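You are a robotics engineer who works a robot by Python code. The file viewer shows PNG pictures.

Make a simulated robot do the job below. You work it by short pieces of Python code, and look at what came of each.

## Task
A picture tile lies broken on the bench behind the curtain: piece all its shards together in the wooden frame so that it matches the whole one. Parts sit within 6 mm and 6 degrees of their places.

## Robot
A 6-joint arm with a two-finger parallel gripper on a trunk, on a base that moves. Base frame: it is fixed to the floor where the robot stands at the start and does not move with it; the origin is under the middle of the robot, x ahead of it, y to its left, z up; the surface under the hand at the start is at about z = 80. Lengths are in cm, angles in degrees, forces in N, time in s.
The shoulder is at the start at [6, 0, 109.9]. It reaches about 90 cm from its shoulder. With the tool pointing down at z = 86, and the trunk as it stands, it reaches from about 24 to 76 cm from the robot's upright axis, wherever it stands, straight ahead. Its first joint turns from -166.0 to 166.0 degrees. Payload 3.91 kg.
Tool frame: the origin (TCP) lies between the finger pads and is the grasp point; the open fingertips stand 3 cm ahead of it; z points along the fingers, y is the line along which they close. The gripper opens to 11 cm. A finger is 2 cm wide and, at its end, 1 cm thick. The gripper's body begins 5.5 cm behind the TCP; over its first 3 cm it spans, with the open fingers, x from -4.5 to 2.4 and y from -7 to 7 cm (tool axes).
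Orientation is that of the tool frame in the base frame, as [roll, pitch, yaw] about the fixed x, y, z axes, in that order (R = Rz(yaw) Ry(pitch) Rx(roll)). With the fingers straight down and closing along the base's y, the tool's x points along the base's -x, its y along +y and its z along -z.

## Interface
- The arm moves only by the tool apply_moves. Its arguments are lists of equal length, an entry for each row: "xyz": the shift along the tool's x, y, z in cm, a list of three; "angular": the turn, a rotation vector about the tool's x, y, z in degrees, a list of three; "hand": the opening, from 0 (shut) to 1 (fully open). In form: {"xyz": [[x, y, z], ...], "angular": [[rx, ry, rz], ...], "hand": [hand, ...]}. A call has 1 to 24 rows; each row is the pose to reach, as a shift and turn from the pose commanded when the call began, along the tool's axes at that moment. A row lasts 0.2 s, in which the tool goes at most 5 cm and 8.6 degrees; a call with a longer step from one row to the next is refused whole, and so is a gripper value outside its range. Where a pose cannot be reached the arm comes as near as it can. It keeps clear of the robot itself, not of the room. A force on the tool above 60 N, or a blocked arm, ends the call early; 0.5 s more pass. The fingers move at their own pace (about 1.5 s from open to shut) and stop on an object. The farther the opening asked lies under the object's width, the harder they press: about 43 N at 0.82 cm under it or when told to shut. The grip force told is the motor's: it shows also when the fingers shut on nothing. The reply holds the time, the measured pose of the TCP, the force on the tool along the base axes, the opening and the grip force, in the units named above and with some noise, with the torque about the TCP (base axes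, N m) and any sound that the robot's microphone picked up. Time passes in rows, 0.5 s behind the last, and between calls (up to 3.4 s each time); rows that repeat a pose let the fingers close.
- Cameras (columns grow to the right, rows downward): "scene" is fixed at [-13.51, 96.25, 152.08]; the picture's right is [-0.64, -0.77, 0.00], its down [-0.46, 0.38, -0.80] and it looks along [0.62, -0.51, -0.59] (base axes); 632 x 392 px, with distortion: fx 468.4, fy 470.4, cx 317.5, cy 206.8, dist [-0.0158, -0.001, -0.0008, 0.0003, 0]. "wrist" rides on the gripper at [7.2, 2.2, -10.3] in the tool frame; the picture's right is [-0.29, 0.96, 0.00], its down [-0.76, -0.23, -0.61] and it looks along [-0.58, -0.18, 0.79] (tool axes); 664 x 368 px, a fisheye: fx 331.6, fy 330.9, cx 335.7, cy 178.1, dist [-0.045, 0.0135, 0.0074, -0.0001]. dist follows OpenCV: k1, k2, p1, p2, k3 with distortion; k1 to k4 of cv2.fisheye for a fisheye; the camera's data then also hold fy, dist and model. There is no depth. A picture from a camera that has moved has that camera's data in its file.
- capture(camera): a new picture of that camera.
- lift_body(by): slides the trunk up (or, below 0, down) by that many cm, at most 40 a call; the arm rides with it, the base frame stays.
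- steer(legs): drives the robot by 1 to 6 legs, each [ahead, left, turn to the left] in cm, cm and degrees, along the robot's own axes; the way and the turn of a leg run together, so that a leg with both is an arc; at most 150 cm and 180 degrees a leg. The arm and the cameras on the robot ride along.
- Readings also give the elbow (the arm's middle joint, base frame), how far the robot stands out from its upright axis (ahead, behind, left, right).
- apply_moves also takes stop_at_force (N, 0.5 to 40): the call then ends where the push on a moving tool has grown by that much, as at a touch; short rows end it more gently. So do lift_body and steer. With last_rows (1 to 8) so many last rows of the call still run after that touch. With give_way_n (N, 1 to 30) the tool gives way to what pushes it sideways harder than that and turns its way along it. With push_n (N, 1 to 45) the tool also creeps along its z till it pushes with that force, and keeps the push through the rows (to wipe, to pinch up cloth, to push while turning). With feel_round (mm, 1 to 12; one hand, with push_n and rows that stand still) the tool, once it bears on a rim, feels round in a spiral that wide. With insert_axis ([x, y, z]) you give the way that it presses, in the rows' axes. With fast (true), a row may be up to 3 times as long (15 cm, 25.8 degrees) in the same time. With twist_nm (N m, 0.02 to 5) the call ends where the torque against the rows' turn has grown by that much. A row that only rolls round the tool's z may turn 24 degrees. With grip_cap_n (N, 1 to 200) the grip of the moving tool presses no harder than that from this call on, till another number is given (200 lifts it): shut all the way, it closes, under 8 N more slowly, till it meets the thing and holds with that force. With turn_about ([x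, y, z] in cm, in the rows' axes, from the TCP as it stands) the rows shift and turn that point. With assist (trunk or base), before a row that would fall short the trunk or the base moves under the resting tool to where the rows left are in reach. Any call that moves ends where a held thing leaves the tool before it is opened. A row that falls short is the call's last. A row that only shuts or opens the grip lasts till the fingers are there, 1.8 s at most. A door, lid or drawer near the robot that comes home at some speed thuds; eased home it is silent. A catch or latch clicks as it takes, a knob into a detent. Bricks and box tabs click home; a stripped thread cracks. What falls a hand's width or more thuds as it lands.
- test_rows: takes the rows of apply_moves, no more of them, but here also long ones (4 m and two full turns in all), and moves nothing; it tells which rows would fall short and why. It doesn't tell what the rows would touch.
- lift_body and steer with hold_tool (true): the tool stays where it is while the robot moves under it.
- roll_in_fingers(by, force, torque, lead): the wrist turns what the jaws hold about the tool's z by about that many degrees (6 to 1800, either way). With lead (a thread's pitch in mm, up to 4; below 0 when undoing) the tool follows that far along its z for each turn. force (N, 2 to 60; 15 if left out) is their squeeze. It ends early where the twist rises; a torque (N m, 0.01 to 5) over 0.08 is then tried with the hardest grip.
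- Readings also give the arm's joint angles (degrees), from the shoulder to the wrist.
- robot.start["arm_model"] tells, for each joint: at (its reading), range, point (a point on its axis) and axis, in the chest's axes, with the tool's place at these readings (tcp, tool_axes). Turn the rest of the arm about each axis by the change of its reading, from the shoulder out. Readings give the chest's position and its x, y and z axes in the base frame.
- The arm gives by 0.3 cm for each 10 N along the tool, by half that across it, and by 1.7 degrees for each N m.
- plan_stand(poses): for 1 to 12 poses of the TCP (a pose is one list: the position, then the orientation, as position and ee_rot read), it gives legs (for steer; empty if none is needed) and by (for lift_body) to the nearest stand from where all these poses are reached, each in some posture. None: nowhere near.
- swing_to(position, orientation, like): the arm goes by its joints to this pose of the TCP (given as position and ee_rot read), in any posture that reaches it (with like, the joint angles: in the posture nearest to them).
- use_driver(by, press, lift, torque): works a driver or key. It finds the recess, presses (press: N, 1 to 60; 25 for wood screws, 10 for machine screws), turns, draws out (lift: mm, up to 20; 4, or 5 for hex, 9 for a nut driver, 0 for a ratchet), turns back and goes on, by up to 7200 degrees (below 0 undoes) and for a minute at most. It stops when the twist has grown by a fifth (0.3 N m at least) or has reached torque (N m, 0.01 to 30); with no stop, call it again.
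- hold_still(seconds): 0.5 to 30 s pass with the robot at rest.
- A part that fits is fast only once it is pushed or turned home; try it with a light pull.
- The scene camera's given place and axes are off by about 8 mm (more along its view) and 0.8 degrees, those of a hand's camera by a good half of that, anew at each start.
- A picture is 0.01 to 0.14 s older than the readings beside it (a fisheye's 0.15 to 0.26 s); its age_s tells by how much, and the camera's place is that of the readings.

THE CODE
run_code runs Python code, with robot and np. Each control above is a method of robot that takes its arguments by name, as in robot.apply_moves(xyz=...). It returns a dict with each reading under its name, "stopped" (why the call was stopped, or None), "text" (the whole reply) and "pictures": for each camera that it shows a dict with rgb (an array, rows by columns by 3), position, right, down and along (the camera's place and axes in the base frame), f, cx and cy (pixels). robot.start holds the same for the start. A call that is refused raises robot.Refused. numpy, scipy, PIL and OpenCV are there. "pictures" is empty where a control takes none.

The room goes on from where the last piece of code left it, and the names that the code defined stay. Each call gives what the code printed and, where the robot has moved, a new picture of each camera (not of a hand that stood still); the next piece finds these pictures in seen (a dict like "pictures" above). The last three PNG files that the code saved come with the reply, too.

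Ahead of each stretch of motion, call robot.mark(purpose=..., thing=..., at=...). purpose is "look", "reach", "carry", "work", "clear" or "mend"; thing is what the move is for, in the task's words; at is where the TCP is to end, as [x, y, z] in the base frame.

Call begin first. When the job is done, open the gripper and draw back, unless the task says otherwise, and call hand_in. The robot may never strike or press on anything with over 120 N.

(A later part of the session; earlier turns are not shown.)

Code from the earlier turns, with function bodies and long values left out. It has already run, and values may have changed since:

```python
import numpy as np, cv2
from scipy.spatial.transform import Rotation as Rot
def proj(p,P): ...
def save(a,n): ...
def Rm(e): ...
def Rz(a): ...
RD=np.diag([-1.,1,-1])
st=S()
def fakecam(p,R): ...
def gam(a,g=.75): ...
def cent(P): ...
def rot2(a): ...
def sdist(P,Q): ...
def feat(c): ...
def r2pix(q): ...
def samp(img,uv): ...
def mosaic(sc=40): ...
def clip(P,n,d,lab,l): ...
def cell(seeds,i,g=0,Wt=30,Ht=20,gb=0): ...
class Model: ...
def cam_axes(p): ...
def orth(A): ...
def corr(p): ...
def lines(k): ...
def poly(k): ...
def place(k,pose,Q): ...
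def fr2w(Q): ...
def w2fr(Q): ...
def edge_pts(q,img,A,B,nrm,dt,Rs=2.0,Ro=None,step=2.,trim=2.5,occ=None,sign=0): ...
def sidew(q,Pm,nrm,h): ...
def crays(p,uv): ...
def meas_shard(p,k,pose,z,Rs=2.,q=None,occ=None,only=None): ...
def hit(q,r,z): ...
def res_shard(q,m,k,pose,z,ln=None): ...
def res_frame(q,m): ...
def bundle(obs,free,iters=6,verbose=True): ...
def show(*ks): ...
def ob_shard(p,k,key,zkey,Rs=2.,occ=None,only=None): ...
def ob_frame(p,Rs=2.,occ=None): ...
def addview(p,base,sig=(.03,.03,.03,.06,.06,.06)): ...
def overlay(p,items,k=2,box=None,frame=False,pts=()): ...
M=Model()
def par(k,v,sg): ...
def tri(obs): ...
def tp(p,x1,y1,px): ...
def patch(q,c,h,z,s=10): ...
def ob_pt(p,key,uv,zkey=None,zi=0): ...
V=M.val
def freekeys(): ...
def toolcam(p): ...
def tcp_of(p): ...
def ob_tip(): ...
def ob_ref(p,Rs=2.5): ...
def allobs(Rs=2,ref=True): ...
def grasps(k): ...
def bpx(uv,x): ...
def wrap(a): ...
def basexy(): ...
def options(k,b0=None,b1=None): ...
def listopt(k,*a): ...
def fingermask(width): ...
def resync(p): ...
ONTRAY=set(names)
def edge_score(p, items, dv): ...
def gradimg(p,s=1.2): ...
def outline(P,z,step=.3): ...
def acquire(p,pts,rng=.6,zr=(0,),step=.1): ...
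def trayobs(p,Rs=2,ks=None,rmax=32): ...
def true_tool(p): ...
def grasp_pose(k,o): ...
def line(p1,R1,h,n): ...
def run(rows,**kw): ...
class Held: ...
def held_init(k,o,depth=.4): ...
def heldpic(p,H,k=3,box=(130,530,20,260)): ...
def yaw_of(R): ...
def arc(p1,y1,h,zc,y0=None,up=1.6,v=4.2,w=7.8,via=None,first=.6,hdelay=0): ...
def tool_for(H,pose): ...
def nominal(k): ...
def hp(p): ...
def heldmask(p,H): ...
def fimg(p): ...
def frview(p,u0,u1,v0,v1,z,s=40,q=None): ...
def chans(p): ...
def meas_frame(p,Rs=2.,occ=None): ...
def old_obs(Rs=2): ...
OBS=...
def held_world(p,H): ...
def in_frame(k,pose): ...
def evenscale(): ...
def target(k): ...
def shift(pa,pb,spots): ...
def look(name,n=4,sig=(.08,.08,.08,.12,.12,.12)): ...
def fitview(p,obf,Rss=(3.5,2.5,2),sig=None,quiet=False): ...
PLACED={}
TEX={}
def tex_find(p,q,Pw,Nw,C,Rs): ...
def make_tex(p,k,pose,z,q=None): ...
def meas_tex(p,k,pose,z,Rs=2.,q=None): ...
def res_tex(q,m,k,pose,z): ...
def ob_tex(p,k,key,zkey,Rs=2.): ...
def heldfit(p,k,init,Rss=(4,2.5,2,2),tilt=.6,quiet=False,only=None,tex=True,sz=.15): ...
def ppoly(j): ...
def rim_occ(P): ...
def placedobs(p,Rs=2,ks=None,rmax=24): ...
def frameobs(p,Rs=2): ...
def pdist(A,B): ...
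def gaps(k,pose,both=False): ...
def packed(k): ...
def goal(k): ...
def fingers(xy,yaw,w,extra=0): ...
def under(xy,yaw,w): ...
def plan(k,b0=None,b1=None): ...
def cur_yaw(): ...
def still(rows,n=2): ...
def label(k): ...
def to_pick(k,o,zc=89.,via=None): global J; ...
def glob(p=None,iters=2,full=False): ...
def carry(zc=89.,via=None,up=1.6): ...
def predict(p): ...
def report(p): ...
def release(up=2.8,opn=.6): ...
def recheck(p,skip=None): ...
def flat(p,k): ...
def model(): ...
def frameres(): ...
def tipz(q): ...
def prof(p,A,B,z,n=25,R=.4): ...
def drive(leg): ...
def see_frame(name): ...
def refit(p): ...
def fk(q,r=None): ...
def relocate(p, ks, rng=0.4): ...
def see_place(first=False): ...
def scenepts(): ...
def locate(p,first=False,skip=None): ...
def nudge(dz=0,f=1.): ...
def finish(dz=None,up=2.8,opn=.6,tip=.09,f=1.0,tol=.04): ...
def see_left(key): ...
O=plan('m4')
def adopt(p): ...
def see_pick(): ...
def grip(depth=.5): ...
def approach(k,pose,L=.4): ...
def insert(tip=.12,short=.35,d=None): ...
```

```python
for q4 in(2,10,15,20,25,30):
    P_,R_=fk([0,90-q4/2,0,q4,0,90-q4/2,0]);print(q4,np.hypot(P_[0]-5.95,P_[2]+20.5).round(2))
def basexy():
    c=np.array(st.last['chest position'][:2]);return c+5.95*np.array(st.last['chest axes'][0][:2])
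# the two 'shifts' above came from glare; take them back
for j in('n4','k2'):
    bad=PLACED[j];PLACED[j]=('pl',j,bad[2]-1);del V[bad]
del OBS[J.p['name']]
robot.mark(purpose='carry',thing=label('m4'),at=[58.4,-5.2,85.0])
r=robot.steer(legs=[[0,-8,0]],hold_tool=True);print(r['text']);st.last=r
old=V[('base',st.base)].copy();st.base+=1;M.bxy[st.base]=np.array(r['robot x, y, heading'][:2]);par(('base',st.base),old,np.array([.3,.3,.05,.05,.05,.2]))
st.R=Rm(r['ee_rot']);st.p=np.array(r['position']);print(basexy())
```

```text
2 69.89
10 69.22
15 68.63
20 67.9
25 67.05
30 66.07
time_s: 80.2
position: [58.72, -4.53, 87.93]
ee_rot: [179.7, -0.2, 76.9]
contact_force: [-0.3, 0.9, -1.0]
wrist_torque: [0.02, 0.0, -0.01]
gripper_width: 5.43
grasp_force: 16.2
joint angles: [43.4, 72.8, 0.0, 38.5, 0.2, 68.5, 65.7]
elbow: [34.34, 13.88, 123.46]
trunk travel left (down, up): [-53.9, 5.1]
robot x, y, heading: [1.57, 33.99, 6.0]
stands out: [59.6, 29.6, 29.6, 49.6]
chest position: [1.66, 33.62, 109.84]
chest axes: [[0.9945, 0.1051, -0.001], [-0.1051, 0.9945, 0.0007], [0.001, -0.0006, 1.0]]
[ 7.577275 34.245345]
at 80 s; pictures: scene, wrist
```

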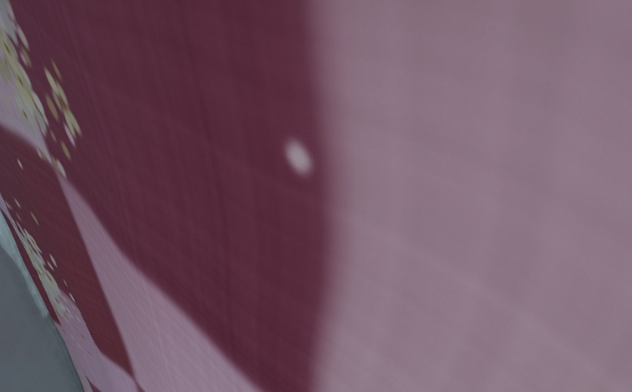

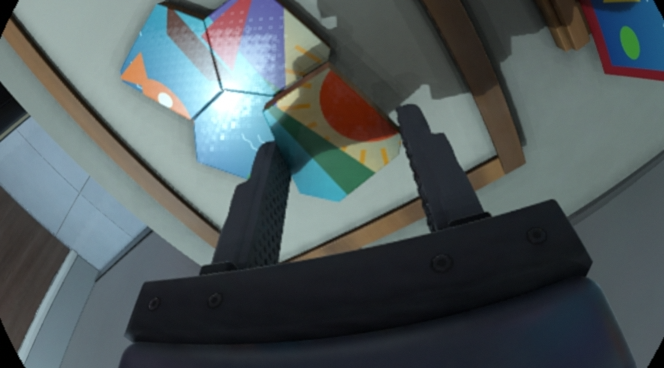

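```python
def locate(p,first=False,skip=None):
    if not first: predict(p)
    acquire(p,scenepts(),.5 if first else .3,(-.15,0,.15),.1 if first else .075)
    ob=fitview(p,lambda Rs:frameobs(p,Rs),Rss=(3.5,2.5,2),sig=(.25,.25,.15,.1,.1,.2),quiet=True)
    if first: OBS[p['name']]=ob;glob(p)
    else: recheck(p)
see_place(True);refit(J.p);report(J.p);adopt(J.p);J.from_=st.p.copy()
insert()
```

```text
tcp [58.73 -4.55 87.93] vs cmd [ 0.01 -0.02  0.  ] [ 0.01  0.07 -0.  ]
held m4 [-0.23 -0.48 19.6  -2.54  0.26  0.09] depth 0.46 mad 0.20 tex 83 0.14 {'k5': (31, 0.1), 'f3': (37, -0.2), 'n4': (15, -0.0), 'k3': (17, -0.0), 'n1': (35, -0.0), 'f2': (2, 0.4)}
to goal [-0.455 -0.617 -1.326] tips over tops 2.94 bottom over floor 3.40 tilt [ 0.15 -0.24]
gaps now {'f3': [-0.55, -0.48], 'n4': [0.26, 0.38]} at goal {'f3': [0.09, 0.08], 'n4': [0.04, 0.05]}
resid {'frame': (174, 0.17), 'n4': (40, 1.11), 'n4t': (14, 0.35), 'k2': (89, 0.36), 'k2t': (77, 0.32), 'f3': (47, 0.13), 'f3t': (72, 0.16)}
n 9692 mad px 0.141 step 0.0131
n 9689 mad px 0.141 step 0.0052
ks [1.0056] gap [0.068 0.033] z [81.11] [81.91] [81.2  81.56] fsize [30.06 20.11  1.73] cdt [-0.34 -0.47 -0.11] even [0.084 0.095]
to goal [-0.448 -0.595 -1.354] tips over tops 2.93 bottom over floor 3.38 tilt [ 0.19 -0.21]
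gaps now {'f3': [-0.54, -0.47], 'n4': [0.26, 0.39]} at goal {'f3': [0.08, 0.07], 'n4': [0.04, 0.05]}
resid {'frame': (174, 0.14), 'n4': (40, 1.03), 'n4t': (14, 0.32), 'k2': (86, 0.34), 'k2t': (77, 0.31), 'f3': (47, 0.12), 'f3t': (72, 0.16)}
approach [ 0.27 -0.3 ] clear 0.38 under [[], ['n4']] {'n4'} z 85.03
t 82.5 pos [58.29, -5.34, 85.1] rot [179.6, 0.0, 75.7] F [-0.6, 0.0, -0.2] w 5.43 gf 16.7 q [44.1, 75.7, 0.0, 37.8, 0.2, 66.1, 66.2] base [1.57, 34.0, 6.0] stopped None
tcp [58.39 -5.28 85.13] vs cmd [-0.08  0.14  0.1 ] [-0.18 -0.05  0.15]
shifted n4 [ 0.01  -0.079 -0.141]
to goal [-0.039  0.125 -0.199] tips over tops 0.10 bottom over floor 0.55 tilt [-0.03 -0.34]
gaps now {'f3': [0.2, 0.21], 'n4': [0.1, 0.15]} at goal {'f3': [0.08, 0.07], 'n4': [0.03, 0.07]}
resid {'frame': (144, 0.1), 'n4': (45, 0.14), 'n4t': (19, 0.57), 'k2': (96, 0.27), 'k2t': (73, 0.24), 'f3': (47, 0.41), 'f3t': (73, 0.27)}
came out [-0.026 -0.013 -0.02 ]
at 82 s; pictures: scene, wrist, a.png
```

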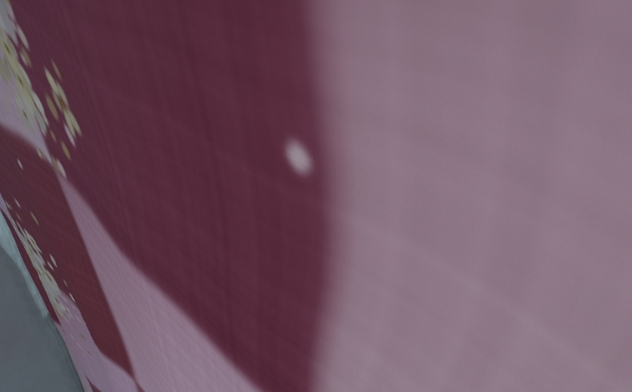

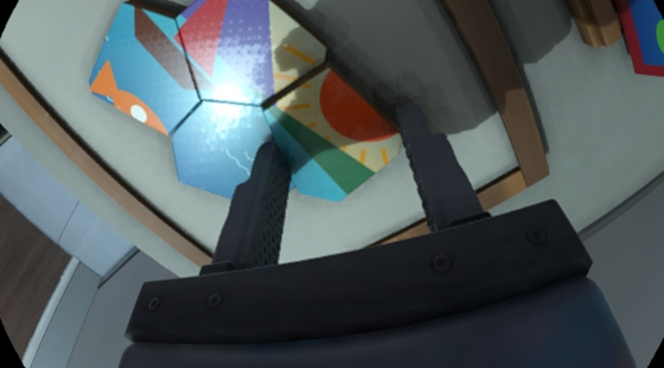

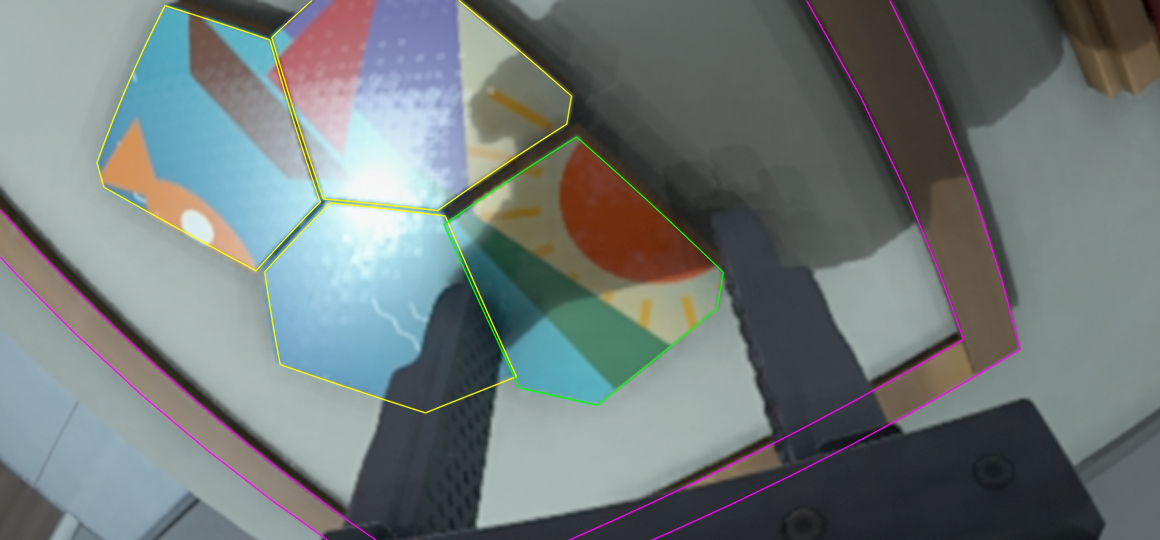

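```python
def unshift(j):
    bad=PLACED[j];PLACED[j]=('pl',j,bad[2]-1)
    for n in OBS: OBS[n]=[o for o in OBS[n] if o.get('key')!=bad]
    del V[bad]
unshift('n4')
finish()
O=plan('k3')
```

```text
last step [-0.072  0.128  0.   ] dz 0.00 {'n4'}
t 83.0 pos [58.25, -5.3, 85.16] rot [179.6, 0.0, 75.7] F [0.1, -1.5, 0.2] w 5.43 gf 16.0 q [44.1, 75.5, 0.0, 38.2, 0.2, 65.9, 66.2] base [1.57, 34.0, 6.0] stopped None
t 84.8 pos [58.39, -5.2, 87.85] rot [179.6, -0.2, 75.7] F [0.5, -0.3, 0.2] w 6.02 gf 0.0 q [44.0, 72.8, 0.0, 38.6, 0.1, 68.2, 66.2] base [1.57, 34.0, 6.0] stopped None
tcp [58.38 -5.19 87.83] vs cmd [0.01 0.12 0.02] [-0.02  0.01  0.16]
shifted n4 [ 0.019  0.007 -0.547]
from release [-0.023 -0.012 -0.373] gaps {'f3': [0.1, 0.08], 'n4': [-0.01, 0.06]} off place [-0.    0.   -0.21]
flat? m4 height -0.06 lean [-0.8  0.5] n 177 mad 0.12
resid {'frame': (182, 0.1), 'n4': (47, 0.69), 'n4t': (32, 0.71), 'k2': (69, 0.42), 'k2t': (73, 0.2), 'f3': (28, 0.07), 'f3t': (71, 0.16), 'm4': (87, 0.15), 'm4t': (88, 0.08)}
0 n1 cost 0.01 w 5.7 off 0.0 al 0 yaw -25 -> -99 q6 53 -> 55 r 59.8 63.4 turn 79+74 clear 0.7 [[], []]
1 n1 cost 0.01 w 5.7 off 0.0 al 0 yaw 155 -> 81 q6 -127 -> -125 r 59.8 63.4 turn 259+74 clear 0.7 [[], []]
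2 m5 cost 0.23 w 5.3 off 0.2 al 0 yaw 203 -> 129 q6 -174 -> -172 r 60.4 64.1 turn 307+74 clear 1.8 [[], ['m4']]
3 m5 cost 0.23 w 5.3 off 0.2 al 0 yaw 23 -> -51 q6 6 -> 8 r 60.4 64.1 turn 127+74 clear 1.8 [['m4'], []]
4 n4 cost 0.36 w 6.9 off -0.0 al 0 yaw 69 -> -5 q6 -42 -> -39 r 60.5 64.1 turn 174+74 clear 2.9 [['n4', 'm4'], ['rim']]
5 n4 cost 0.36 w 6.9 off -0.0 al 0 yaw -111 -> -185 q6 138 -> 141 r 60.5 64.1 turn 6+74 clear 2.9 [['rim'], ['n4', 'm4']]
approach (array([-0.06257379, -0.39507534]), np.float64(0.3703456096076372))
at 85 s; pictures: scene, wrist, a.png, b.png
```

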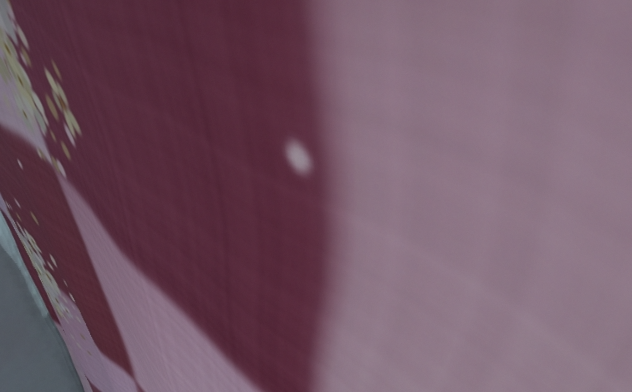

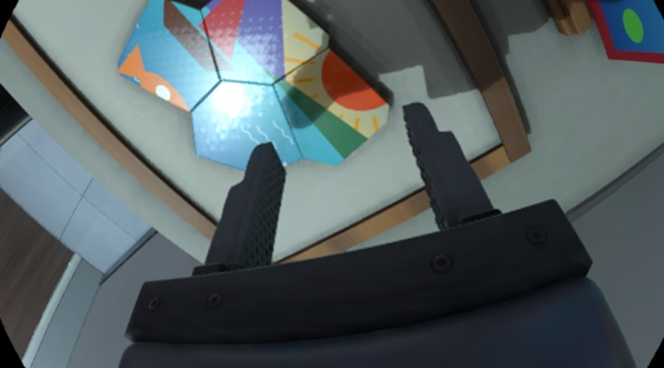

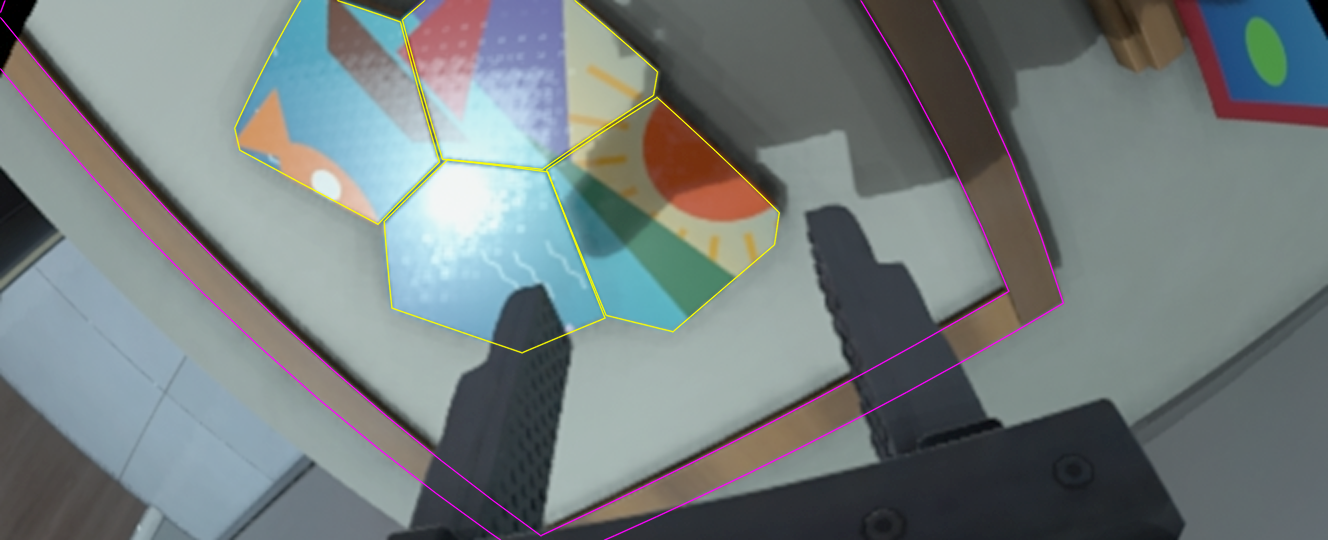

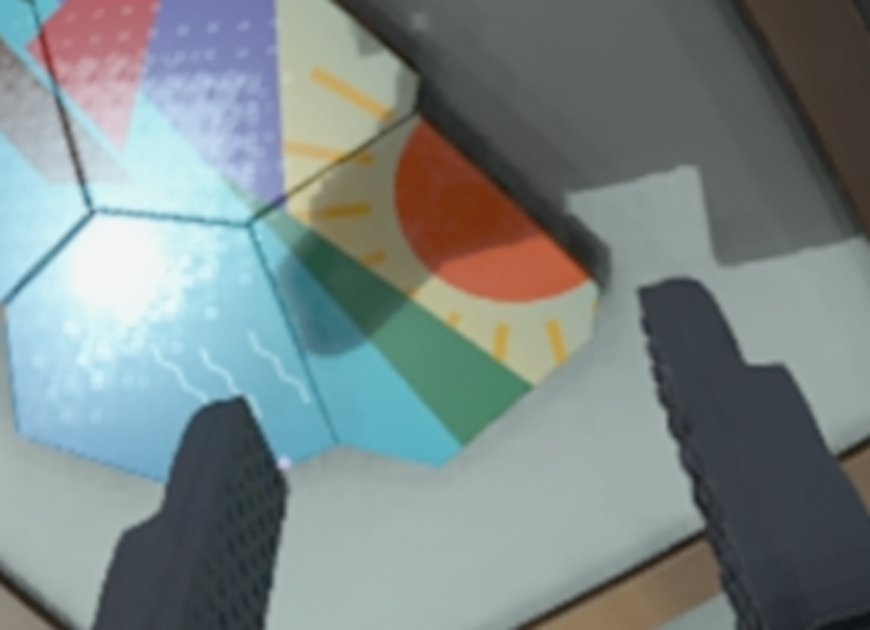

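```python
unshift('n4')
to_pick('k3',O[0])
```

```text
t 90.1 pos [60.44, 62.24, 86.15] rot [-180.0, 0.0, 154.5] F [1.2, 0.0, -0.2] w 6.82 gf 0.0 q [-21.8, 67.4, 0.0, 53.7, -0.1, 58.9, 53.2] base [1.57, 34.0, 6.0] stopped None
tcp [60.46 62.21 86.17] vs cmd [-0.05  0.1  -0.03] [-0.09  0.05 -0.37]
shard moved in model [ 0.002 -0.002  0.052] edgels 106 view [-0.19  0.05 -0.08  0.27  0.11  0.1 ] resid {'f1': 0.07, 'f2': 0.16, 'k3': 0.12, 'k4': 0.13, 'm3': 0.26, 'm5': 0.16}
to go [ 0.19 -0.01] 0.27 z 86.01
at 90 s; pictures: scene, wrist, a.png
```

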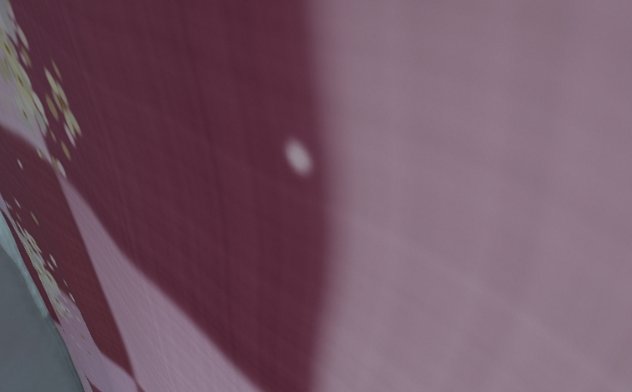

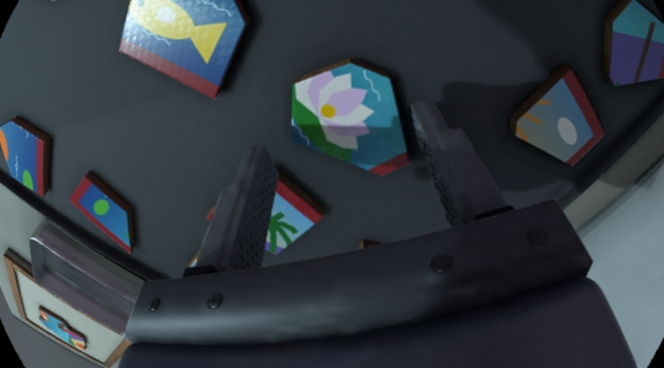

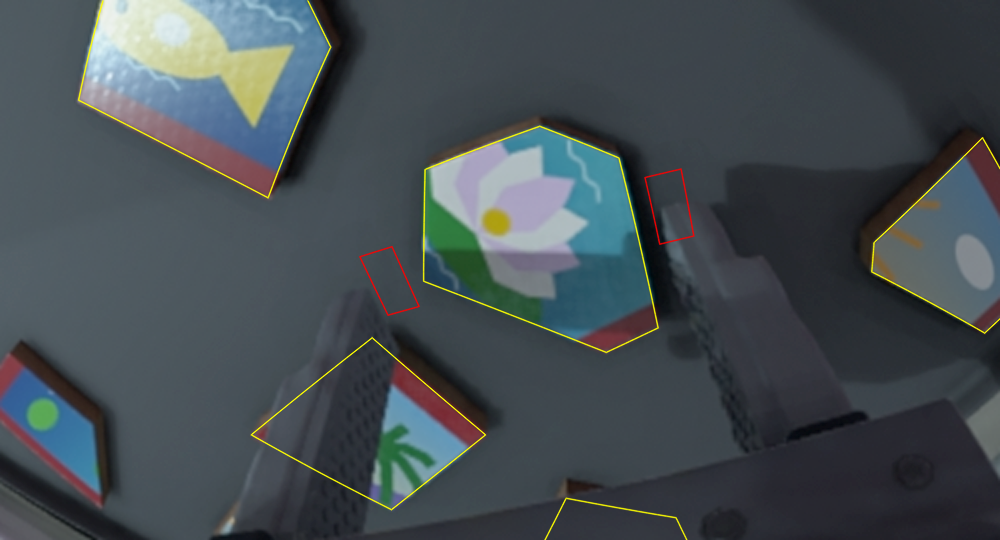

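```python
if grip(.55): carry()
```

```text
t 92.6 pos [60.71, 62.18, 83.76] rot [-179.6, 0.0, 155.1] F [0.8, -0.6, 0.5] w 5.65 gf 16.8 q [-21.7, 70.3, 0.0, 52.3, -0.2, 57.7, 52.7] base [1.57, 34.0, 6.0] stopped None
width 5.65 expected 5.73
tcp [60.7  62.24 83.8 ] vs cmd [0.19 0.14 0.24] [-0.31  0.11  0.05]
held k3 [ 0.01  0.41 14.06 -2.53 -0.09 -0.22] depth 0.47 mad 0.14 tex 102 0.15 {'m5': (20, 0.0), 'R': (12, 0.1), 'n1': (4, -0.1), 'm4': (22, 0.1), 'n4': (32, -0.1), 'm3': (15, -0.1)}
t 98.0 pos [53.26, -9.85, 86.57] rot [-179.9, -0.2, 81.3] F [-0.4, -0.8, -0.1] w 5.65 gf 17.0 q [50.0, 73.3, 0.0, 40.2, 0.1, 66.7, 54.8] base [1.57, 34.0, 6.0] stopped None
tcp [53.37 -9.81 86.5 ] vs cmd [0.11 0.22 0.29] [0.25 0.08 0.24]
held k3 [ 0.03  0.41 14.12 -2.56 -0.22 -0.24] depth 0.44 mad 0.14 tex 96 0.17 {'m5': (46, 0.0), 'R': (13, -0.1), 'n1': (6, 0.3), 'm4': (22, 0.1), 'n4': (32, -0.0), 'm3': (19, -0.2)}
to goal [-0.13   0.559 -0.401] tips over tops 1.48 bottom over floor 1.92 tilt [0.45 0.12]
gaps now {'R': [-0.5, -0.49], 'm4': [0.37, 0.39], 'n4': [0.57, 0.6]} at goal {'R': [0.07, 0.07], 'm4': [0.1, 0.11], 'n4': [0.03, 0.04]}
resid {'frame': (196, 0.23), 'n4': (86, 1.01), 'n4t': (45, 0.72), 'm4': (45, 0.07), 'm4t': (27, 0.11)}
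at 98 s; pictures: scene, wrist, a.png
```

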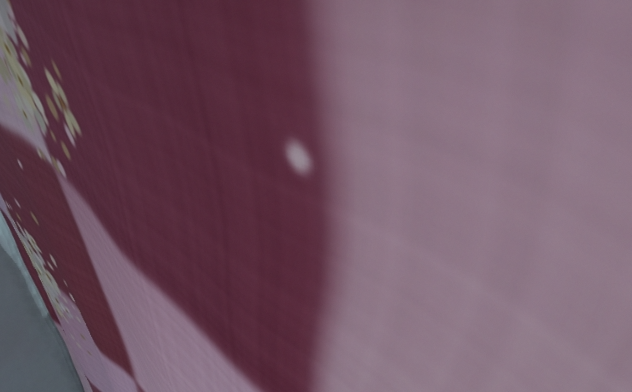

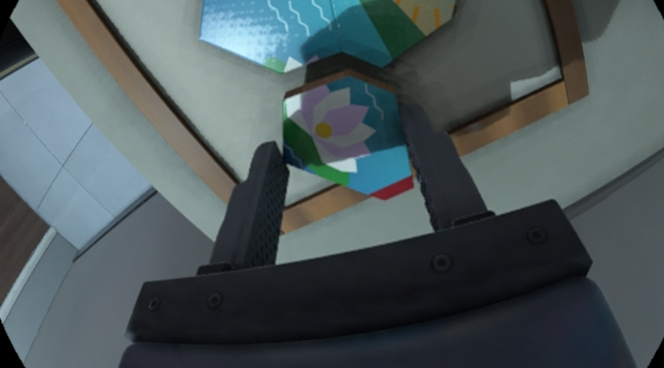

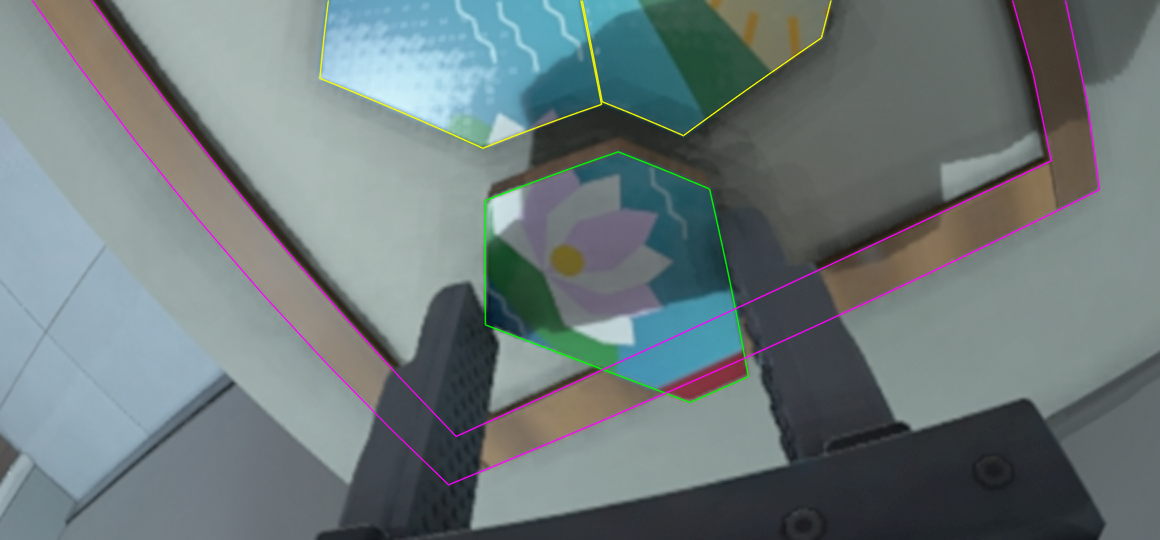

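```python
recheck(J.p);J.ob=OBS[J.p['name']];report(J.p);adopt(J.p);J.from_=st.p.copy()
print({j:(V[PLACED[j]]-target(j)).round(2).tolist() for j in PLACED})
insert(tip=.14)
```

```text
shifted n4 [ 0.029  0.058 -0.486]
to goal [-0.113  0.549 -0.274] tips over tops 1.50 bottom over floor 1.94 tilt [0.42 0.16]
gaps now {'R': [-0.47, -0.46], 'm4': [0.36, 0.38], 'n4': [0.57, 0.62]} at goal {'R': [0.09, 0.09], 'm4': [0.08, 0.09], 'n4': [0.03, 0.07]}
resid {'frame': (193, 0.17), 'n4': (86, 0.43), 'n4t': (46, 0.78), 'm4': (45, 0.2), 'm4t': (27, 0.07)}
{'n4': [0.09, -0.01, -0.71], 'k2': [-0.07, -0.04, -0.44], 'f3': [-0.07, -0.0, 0.13], 'm4': [-0.0, 0.01, -0.19]}
approach [-0.12 -0.38] clear 0.43 under [[], []] set() z 85.05
t 99.6 pos [53.26, -9.52, 85.11] rot [-179.8, -0.2, 80.8] F [-0.1, 0.6, -0.8] w 5.65 gf 17.5 q [49.8, 74.2, 0.0, 41.0, 0.1, 65.0, 55.4] base [1.57, 34.0, 6.0] stopped None
tcp [53.34 -9.46 85.08] vs cmd [0.   0.29 0.02] [ 0.2   0.23 -0.1 ]
shifted m4 [ 0.038  0.001 -0.061]
to goal [0.001 0.013 0.268] tips over tops 0.12 bottom over floor 0.56 tilt [0.46 0.26]
gaps now {'R': [0.07, 0.07], 'm4': [0.11, 0.1], 'n4': [0.05, 0.08]} at goal {'R': [0.09, 0.08], 'm4': [0.09, 0.1], 'n4': [0.03, 0.07]}
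resid {'frame': (232, 0.14), 'n4': (69, 0.7), 'n4t': (51, 0.52), 'm4': (32, 0.09), 'm4t': (42, 0.12)}
came out [ 0.061  0.117 -0.022]
at 100 s; pictures: scene, wrist, a.png
```

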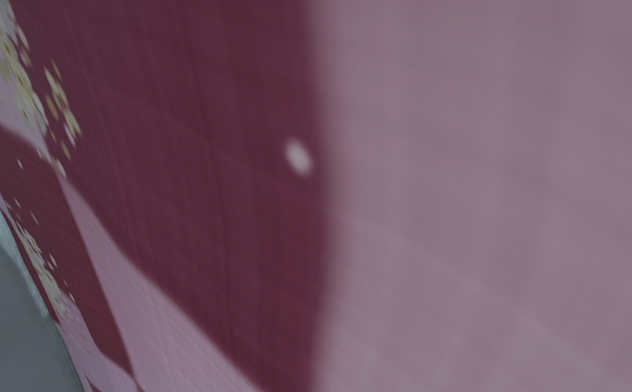

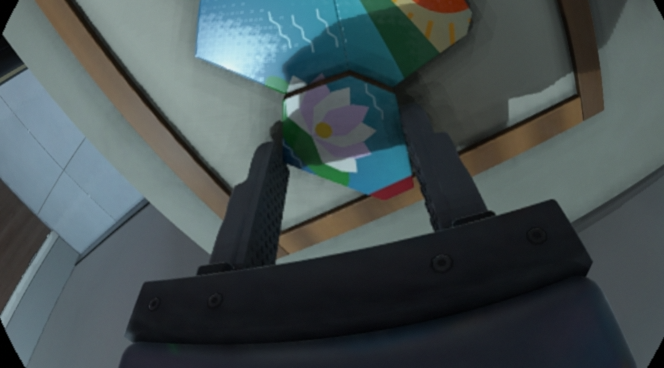

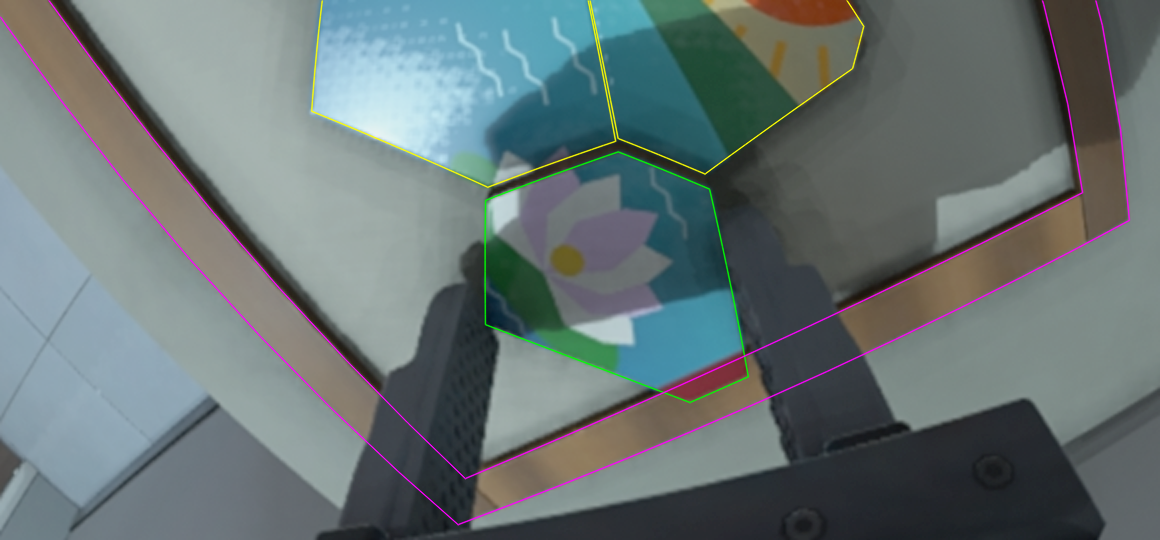

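```python
finish()
O=plan('n1')
```

```text
last step [0.    0.    0.268] dz -0.46 set()
t 100.6 pos [53.26, -9.36, 84.73] rot [-179.8, -0.2, 80.8] F [0.3, -0.1, -1.0] w 5.65 gf 17.4 q [49.8, 74.6, 0.0, 41.0, 0.1, 64.7, 55.4] base [1.57, 34.0, 6.0] stopped None
t 102.8 pos [53.34, -9.47, 87.45] rot [180.0, -0.1, 81.3] F [-0.1, 0.4, 0.5] w 6.24 gf 0.2 q [49.8, 71.6, 0.0, 42.0, 0.1, 66.4, 54.9] base [1.57, 34.0, 6.0] stopped None
tcp [53.34 -9.5  87.48] vs cmd [-0.05  0.14  0.11] [-0.06 -0.13  0.21]
from release [ 0.015  0.003 -0.083] gaps {'R': [0.07, 0.07], 'm4': [0.09, 0.1], 'n4': [0.05, 0.08]} off place [ 0.05 -0.01 -0.1 ]
flat? k3 height 0.01 lean [-0.2  1. ] n 195 mad 0.15
resid {'frame': (207, 0.16), 'n4': (56, 0.81), 'n4t': (54, 0.57), 'm4': (25, 0.09), 'm4t': (37, 0.1), 'k3': (97, 0.26), 'k3t': (96, 0.17)}
0 f2 cost 0.97 w 6.8 off -0.9 al 0 yaw -66 -> -67 q6 119 -> 25 r 49.8 69.0 turn 33+1 clear 3.1 [[], ['k3', 'rim']]
1 f2 cost 0.97 w 6.8 off -0.9 al 0 yaw 114 -> 113 q6 -61 -> -155 r 49.8 69.0 turn 213+1 clear 3.1 [['k3', 'rim'], []]
2 m4 cost 1.15 w 5.7 off -0.0 al 10 yaw 16 -> 16 q6 37 -> -57 r 51.0 68.3 turn 115+1 clear 0.5 [['m4'], ['rim']]
3 m4 cost 1.15 w 5.7 off -0.0 al 10 yaw 196 -> -164 q6 -143 -> 123 r 51.0 68.3 turn 295+361 clear 0.5 [['rim'], ['m4']]
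4 R cost 1.16 w 5.7 off -0.0 al 10 yaw 186 -> -175 q6 -132 -> 134 r 51.1 68.2 turn 285+361 clear 0.8 [['rim'], ['m4']]
5 R cost 1.16 w 5.7 off -0.0 al 10 yaw 6 -> 5 q6 48 -> -46 r 51.1 68.2 turn 105+1 clear 0.8 [['m4'], ['rim']]
6 k3 cost 1.21 w 6.9 off 1.2 al 0 yaw 82 -> 81 q6 -29 -> -122 r 50.2 69.6 turn 180+1 clear 1.6 [['k3'], ['rim']]
7 k3 cost 1.21 w 6.9 off 1.2 al 0 yaw -98 -> -99 q6 151 -> 58 r 50.2 69.6 turn 0+1 clear 1.6 [['rim'], ['k3']]
approach (array([ 0.3236068, -0.2351141]), np.float64(0.3660748381274175))
at 103 s; pictures: scene, wrist, a.png, b.png
```

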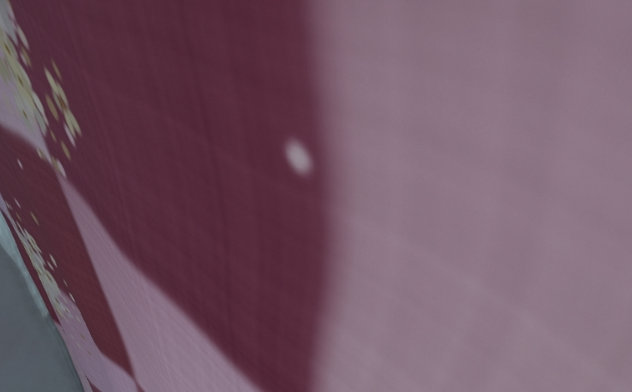

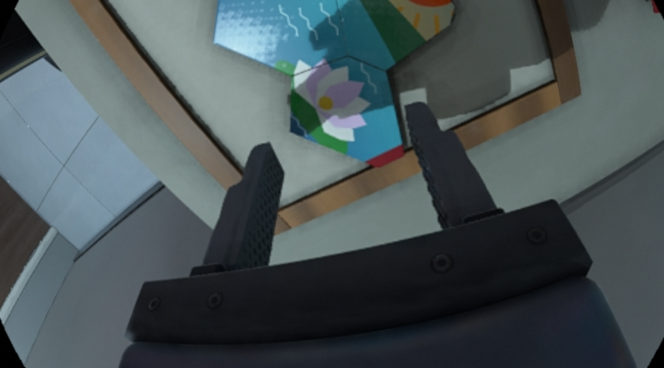

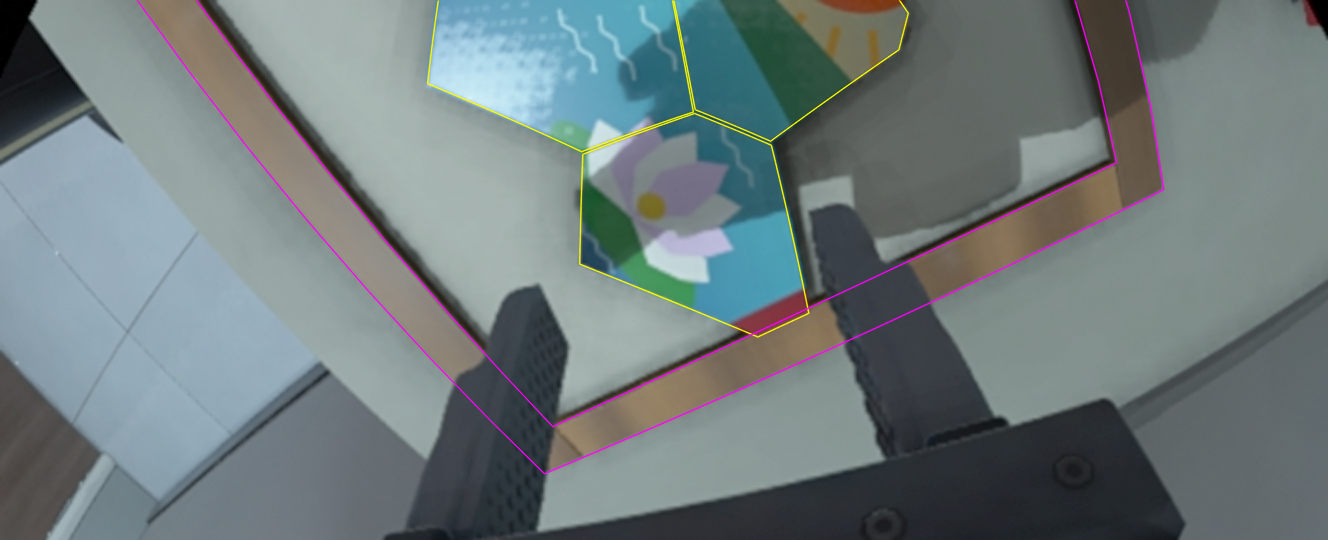

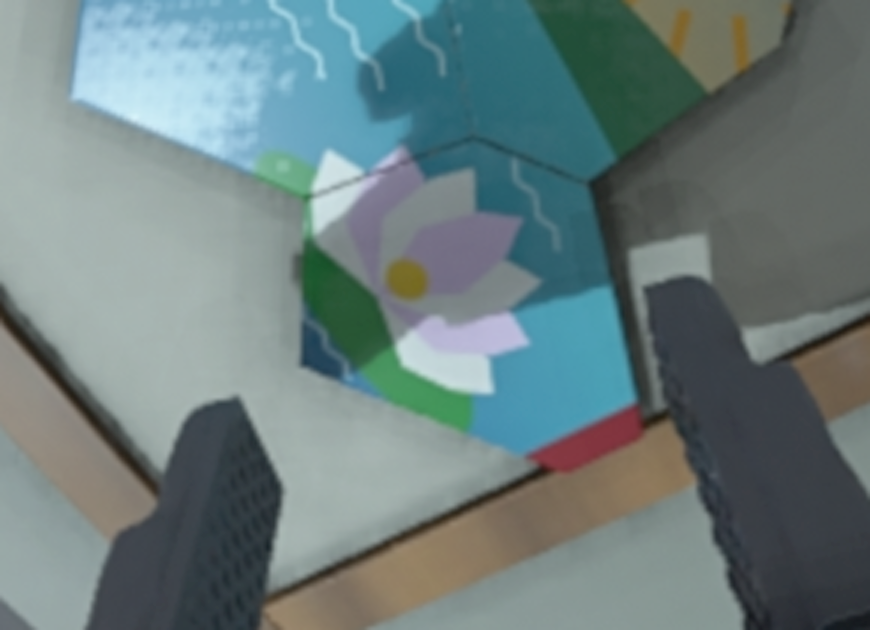

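```python
def wedge(k,o,sh=.5):
    """move a wedge grasp toward the narrow end, so that the pads' bearing corner comes nearer the centre of mass"""
    P=poly(k);N,D=lines(k);i=o['e'];n=N[i];t=np.array([-n[1],n[0]]);best=None
    for sg in(1,-1):
        s=o['pt']@t+sg*sh;Q,l=clip(P,t,s+1,list(range(len(P))),-1);Q,l=clip(Q,-t,-(s-1),l,-1);w=D[i]-(Q@n).min()
        if best is None or w<best[0]: best=(w,s)
    w,s=best;o=dict(o,w=w,pt=t*s+n*(D[i]-w/2));o['a']=place(k,V[('tray',k)],o['pt']);o['b']=fr2w(o['pt'])
    cl=min([pdist(F,place(j,V[('tray',j)],poly(j))) for j in ONTRAY if j!=k for F in fingers(o['a'],o['y0'],w+1.0)]+[9])
    print('w %.2f'%w,'r',np.linalg.norm(o['b']-basexy()).round(1),'clear %.1f'%cl,'edge span',(P[i]@t-s).round(1),(P[(i+1)%len(P)]@t-s).round(1));return o
o=wedge('n1',O[5],.4)
to_pick('n1',o)
```

```text
w 5.59 r 67.9 clear 0.8 edge span -3.1 4.0
t 109.3 pos [37.2, 75.68, 86.08] rot [-179.8, 0.2, -174.4] F [0.2, -0.4, 0.3] w 6.71 gf 0.1 q [-48.4, 56.9, 0.0, 77.5, -0.4, 45.7, 49.1] base [1.57, 34.0, 6.0] stopped None
tcp [37.23 75.71 86.08] vs cmd [-0.02  0.13 -0.12] [-0.2  -0.19 -0.37]
shard moved in model [0.005 0.008 0.084] edgels 56 view [-0.19 -0.04 -0.05  0.08  0.05  0.07] resid {'m1': 0.09, 'm2': 0.23, 'n1': 0.13, 'n2': 0.13, 'n3': 0.22}
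to go [0.15 0.06] 0.37 z 86.0
at 109 s; pictures: scene, wrist, a.png
```

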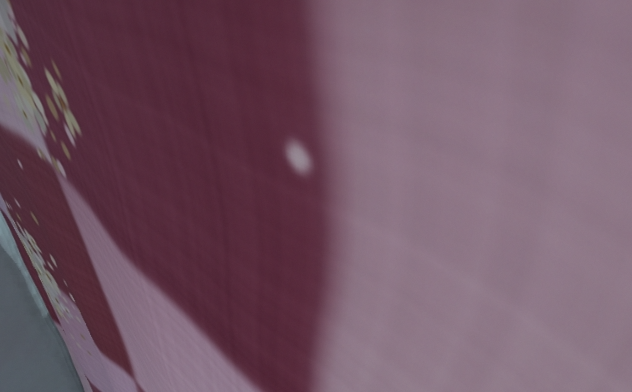

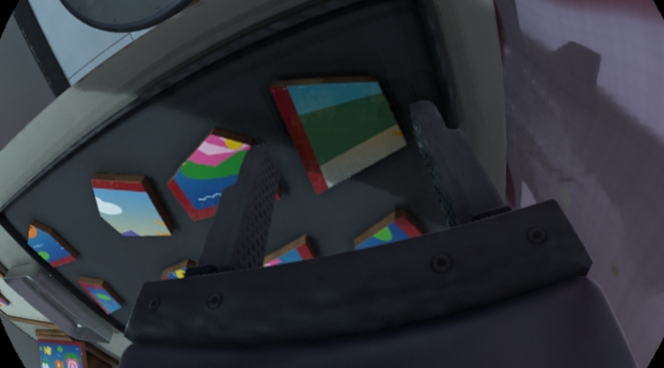

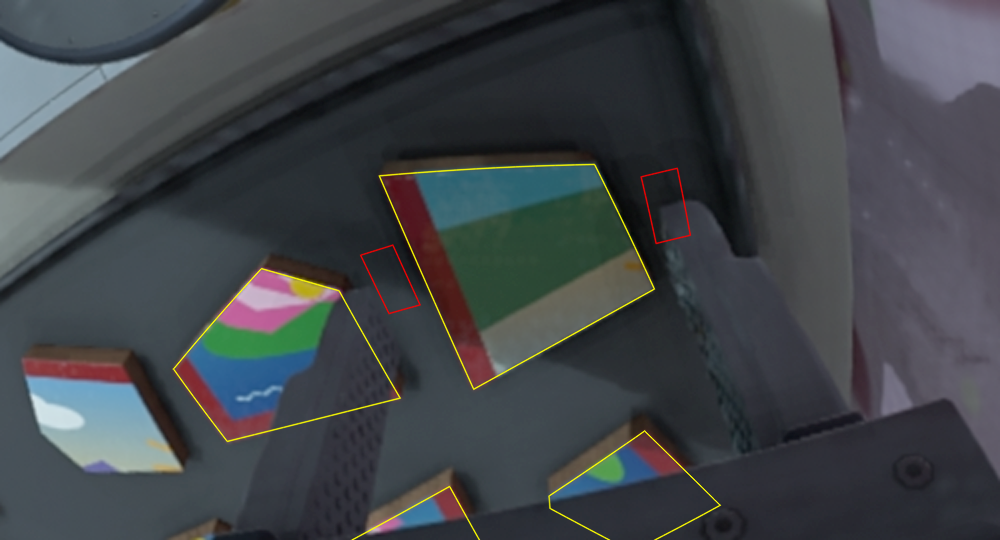

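```python
def held_acquire(p,k,x0):
    gradimg(p);qc=corr(dict(fakecam(np.zeros(3),RD),name='x',base=-1));Q=np.vstack([outline(poly(k),0,.25)[:,:2],TEX[k]['Q']]);best=(-1,None);Gm=p['G']*(p['dt']>2)
    for da in np.arange(-11,11.1,1):
        for dx in np.arange(-.4,.41,.08):
            for dy in np.arange(-.16,.17,.08):
                x=np.array(x0,float);x[:2]=rot2(da)@x[:2]+[dx,dy];x[2]+=da
                s=samp(Gm.astype(np.float32),proj(qc,np.c_[place(k,x[:3],Q),np.full(len(Q),x[3])])).mean()
                if s>best[0]: best=(s,x)
    return best[1]
def grip(depth=.5):
    k=J.k;a,y=grasp_pose(k,J.o);R=Rz(wrap(y-st.yt))@st.R;zg=V['zt'][0]-depth+3;J.depth=depth;z0=st.p[2]
    rows=[(np.r_[a,z],R,st.h) for z in(z0-.6,zg+.9,zg+.2,zg,zg)]+[(np.r_[a,zg],R,0)]
    r=run(rows,grip_cap_n=18)
    print('width',r['gripper_width'],'expected %.2f'%J.o['w'])
    if r['stopped'] is not None or abs(r['gripper_width']-J.o['w'])>.45: return False
    p=look(k+'grip');J.pg=p;x0=np.array(held_init(k,J.o,depth-.06));J.H=heldfit(p,k,held_acquire(p,k,x0),Rss=(4,2.5,2),sz=.3);J.Hg=J.H
    d=J.H.x-x0;print('from plan',d.round(2))
    ok=J.H.x[3]+3>.25 and abs(d[2])<7 and np.abs(d[4:]).max()<2.5
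    if not ok: save(heldpic(p,J.H),'a.png')
    return ok
if grip(.55): carry()
```

```text
t 111.6 pos [37.3, 75.8, 83.71] rot [-180.0, -0.1, -173.7] F [0.6, 0.8, 0.2] w 5.42 gf 16.7 q [-48.2, 59.9, 0.0, 76.8, 0.0, 43.2, 48.1] base [1.57, 34.0, 6.0] stopped None
width 5.42 expected 5.59
tcp [37.35 75.8  83.73] vs cmd [0.1  0.22 0.17] [0.04 0.11 0.03]
held n1 [  0.45  -0.28 -90.06  -2.4    0.14  -0.52] depth 0.60 mad 0.09 tex 48 0.11 {'R': (14, 0.0), 'f2': (51, -0.0), 'm4': (5, -0.1), 'k3': (50, -0.0)}
from plan [ 0.05  0.02 -0.06  0.11  0.14 -0.52]
t 118.2 pos [58.9, -10.3, 86.25] rot [-179.9, 0.0, -174.8] F [0.2, 0.3, 0.0] w 5.38 gf 15.9 q [47.1, 83.6, 0.0, 18.7, -0.1, 77.5, -46.3] base [1.57, 34.0, 6.0] stopped None
tcp [ 58.97 -10.39  86.25] vs cmd [0.15 0.19 0.04] [-0.14 -0.02 -0.01]
held n1 [  0.63  -0.2  -94.79  -2.37  -0.31  -0.58] depth 0.63 mad 0.15 tex 52 0.22 {'R': (12, -0.1), 'f2': (42, 0.0), 'k3': (59, 0.0)}
to goal [-0.836  0.089  4.603] tips over tops 1.26 bottom over floor 1.89 tilt [ 0.15 -0.02]
gaps now {'R': [0.23, -0.34], 'm4': [0.57, 0.26], 'k3': [1.05, 0.63]} at goal {'R': [0.11, 0.11], 'm4': [0.07, 0.08], 'k3': [0.05, 0.05]}
resid {'frame': (100, 0.23), 'n4t': (27, 0.35), 'k2': (20, 0.27), 'k2t': (17, 0.28), 'f3': (53, 0.48), 'f3t': (86, 0.19), 'm4': (43, 0.18), 'm4t': (79, 0.25), 'k3': (78, 0.28), 'k3t': (61, 0.29)}
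at 118 s; pictures: scene, wrist, a.png
```

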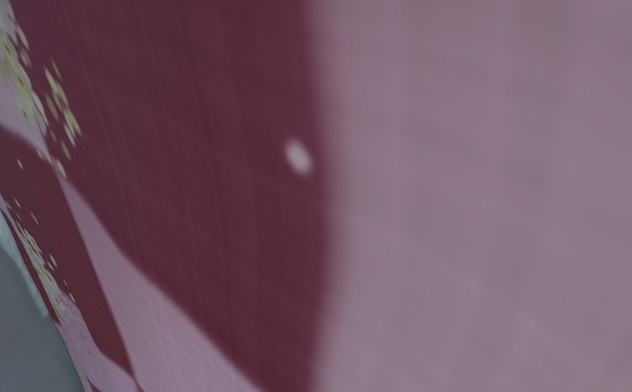

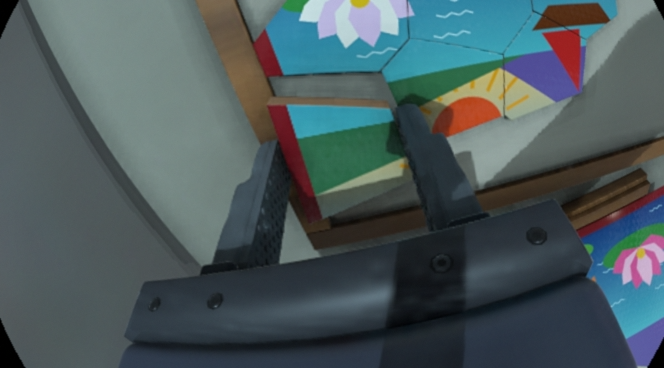

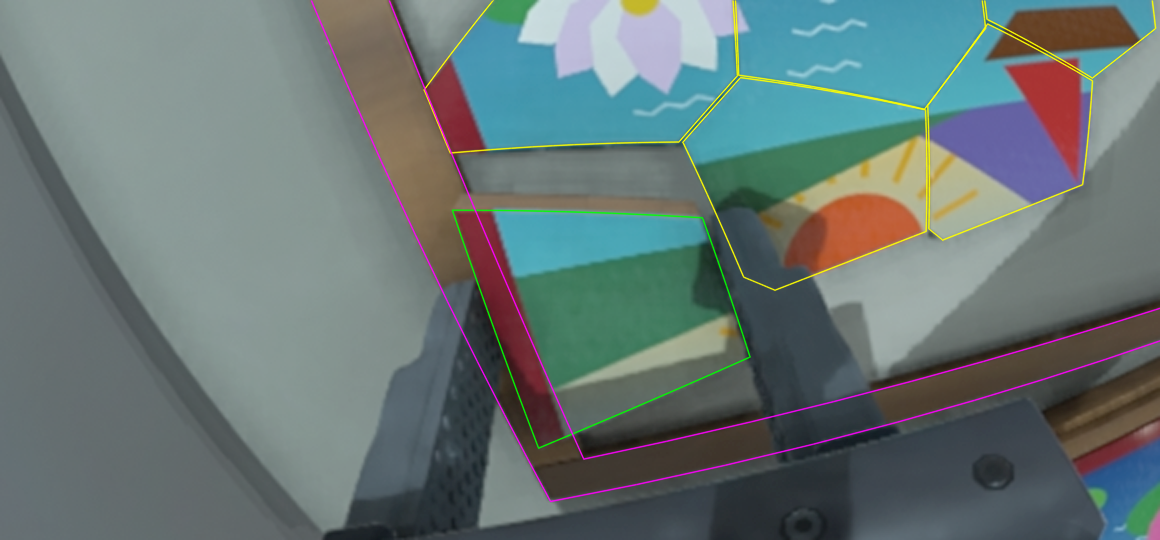

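```python
refit(J.p);print(V[('eo','n1')].round(3));J.H=J.H0=heldfit(J.p,J.k,J.H.x,sz=.3);heldfit(J.pg,J.k,J.Hg.x,sz=.3);report(J.p);adopt(J.p);J.from_=st.p.copy()
insert(tip=.10)
```

```text
n 13586 mad px 0.149 step 0.0155
n 13589 mad px 0.148 step 0.005
ks [1.0059] gap [0.072 0.038] z [81.17] [81.94] [81.2  81.56] fsize [30.09 20.15  1.73] cdt [-0.36 -0.46 -0.13] even [0.094 0.108]
[ 0.002 -0.     0.002 -0.001]
held n1 [  0.58  -0.2  -94.9   -2.29  -0.39  -0.19] depth 0.71 mad 0.16 tex 52 0.25 {'R': (12, -0.1), 'f2': (42, 0.0), 'k3': (60, 0.0)}
held n1 [  0.39  -0.27 -90.2   -2.32   0.04  -0.14] depth 0.68 mad 0.10 tex 48 0.13 {'R': (14, 0.0), 'f2': (51, 0.0), 'm4': (5, -0.1), 'k3': (51, -0.0)}
to goal [-0.802  0.088  4.688] tips over tops 1.24 bottom over floor 1.94 tilt [ 0.14 -0.03]
gaps now {'R': [0.28, -0.3], 'm4': [0.57, 0.26], 'k3': [1.03, 0.59]} at goal {'R': [0.15, 0.15], 'm4': [0.07, 0.09], 'k3': [0.05, 0.05]}
resid {'frame': (101, 0.18), 'n4t': (27, 0.15), 'k2': (20, 0.28), 'k2t': (17, 0.18), 'f3': (54, 0.45), 'f3t': (86, 0.14), 'm4': (44, 0.17), 'm4t': (79, 0.14), 'k3': (78, 0.16), 'k3t': (61, 0.24)}
approach [ 0.31 -0.25] clear 0.39 under [['m4'], ['rim']] {'m4', 'rim'} z 85.04
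t 119.8 pos [58.29, -10.55, 85.24] rot [179.9, -0.1, -170.1] F [0.1, 0.2, -1.3] w 5.38 gf 16.5 q [47.5, 83.3, 0.0, 21.2, -0.1, 75.5, -51.2] base [1.57, 34.0, 6.0] stopped None
tcp [ 58.34 -10.53  85.24] vs cmd [-0.14  0.02  0.2 ] [ 0.06  0.08 -0.02]
in-hand change [ 0.11 -0.06  0.29 -0.16  0.44 -0.92]
shifted f3 [-0.006  0.04   0.009]
to goal [-0.264  0.084 -0.331] tips over tops 0.14 bottom over floor 0.68 tilt [0.23 0.09]
gaps now {'R': [0.02, 0.07], 'm4': [0.21, 0.25], 'k3': [0.32, 0.34]} at goal {'R': [0.15, 0.15], 'm4': [0.07, 0.09], 'k3': [0.05, 0.05]}
resid {'frame': (74, 0.25), 'n4t': (47, 0.23), 'k2': (40, 0.33), 'k2t': (32, 0.22), 'f3': (47, 0.33), 'f3t': (86, 0.14), 'm4': (22, 0.2), 'm4t': (60, 0.14), 'k3': (93, 0.46), 'k3t': (87, 0.34)}
came out [0.038 0.036 0.044]
at 120 s; pictures: scene, wrist, a.png
```

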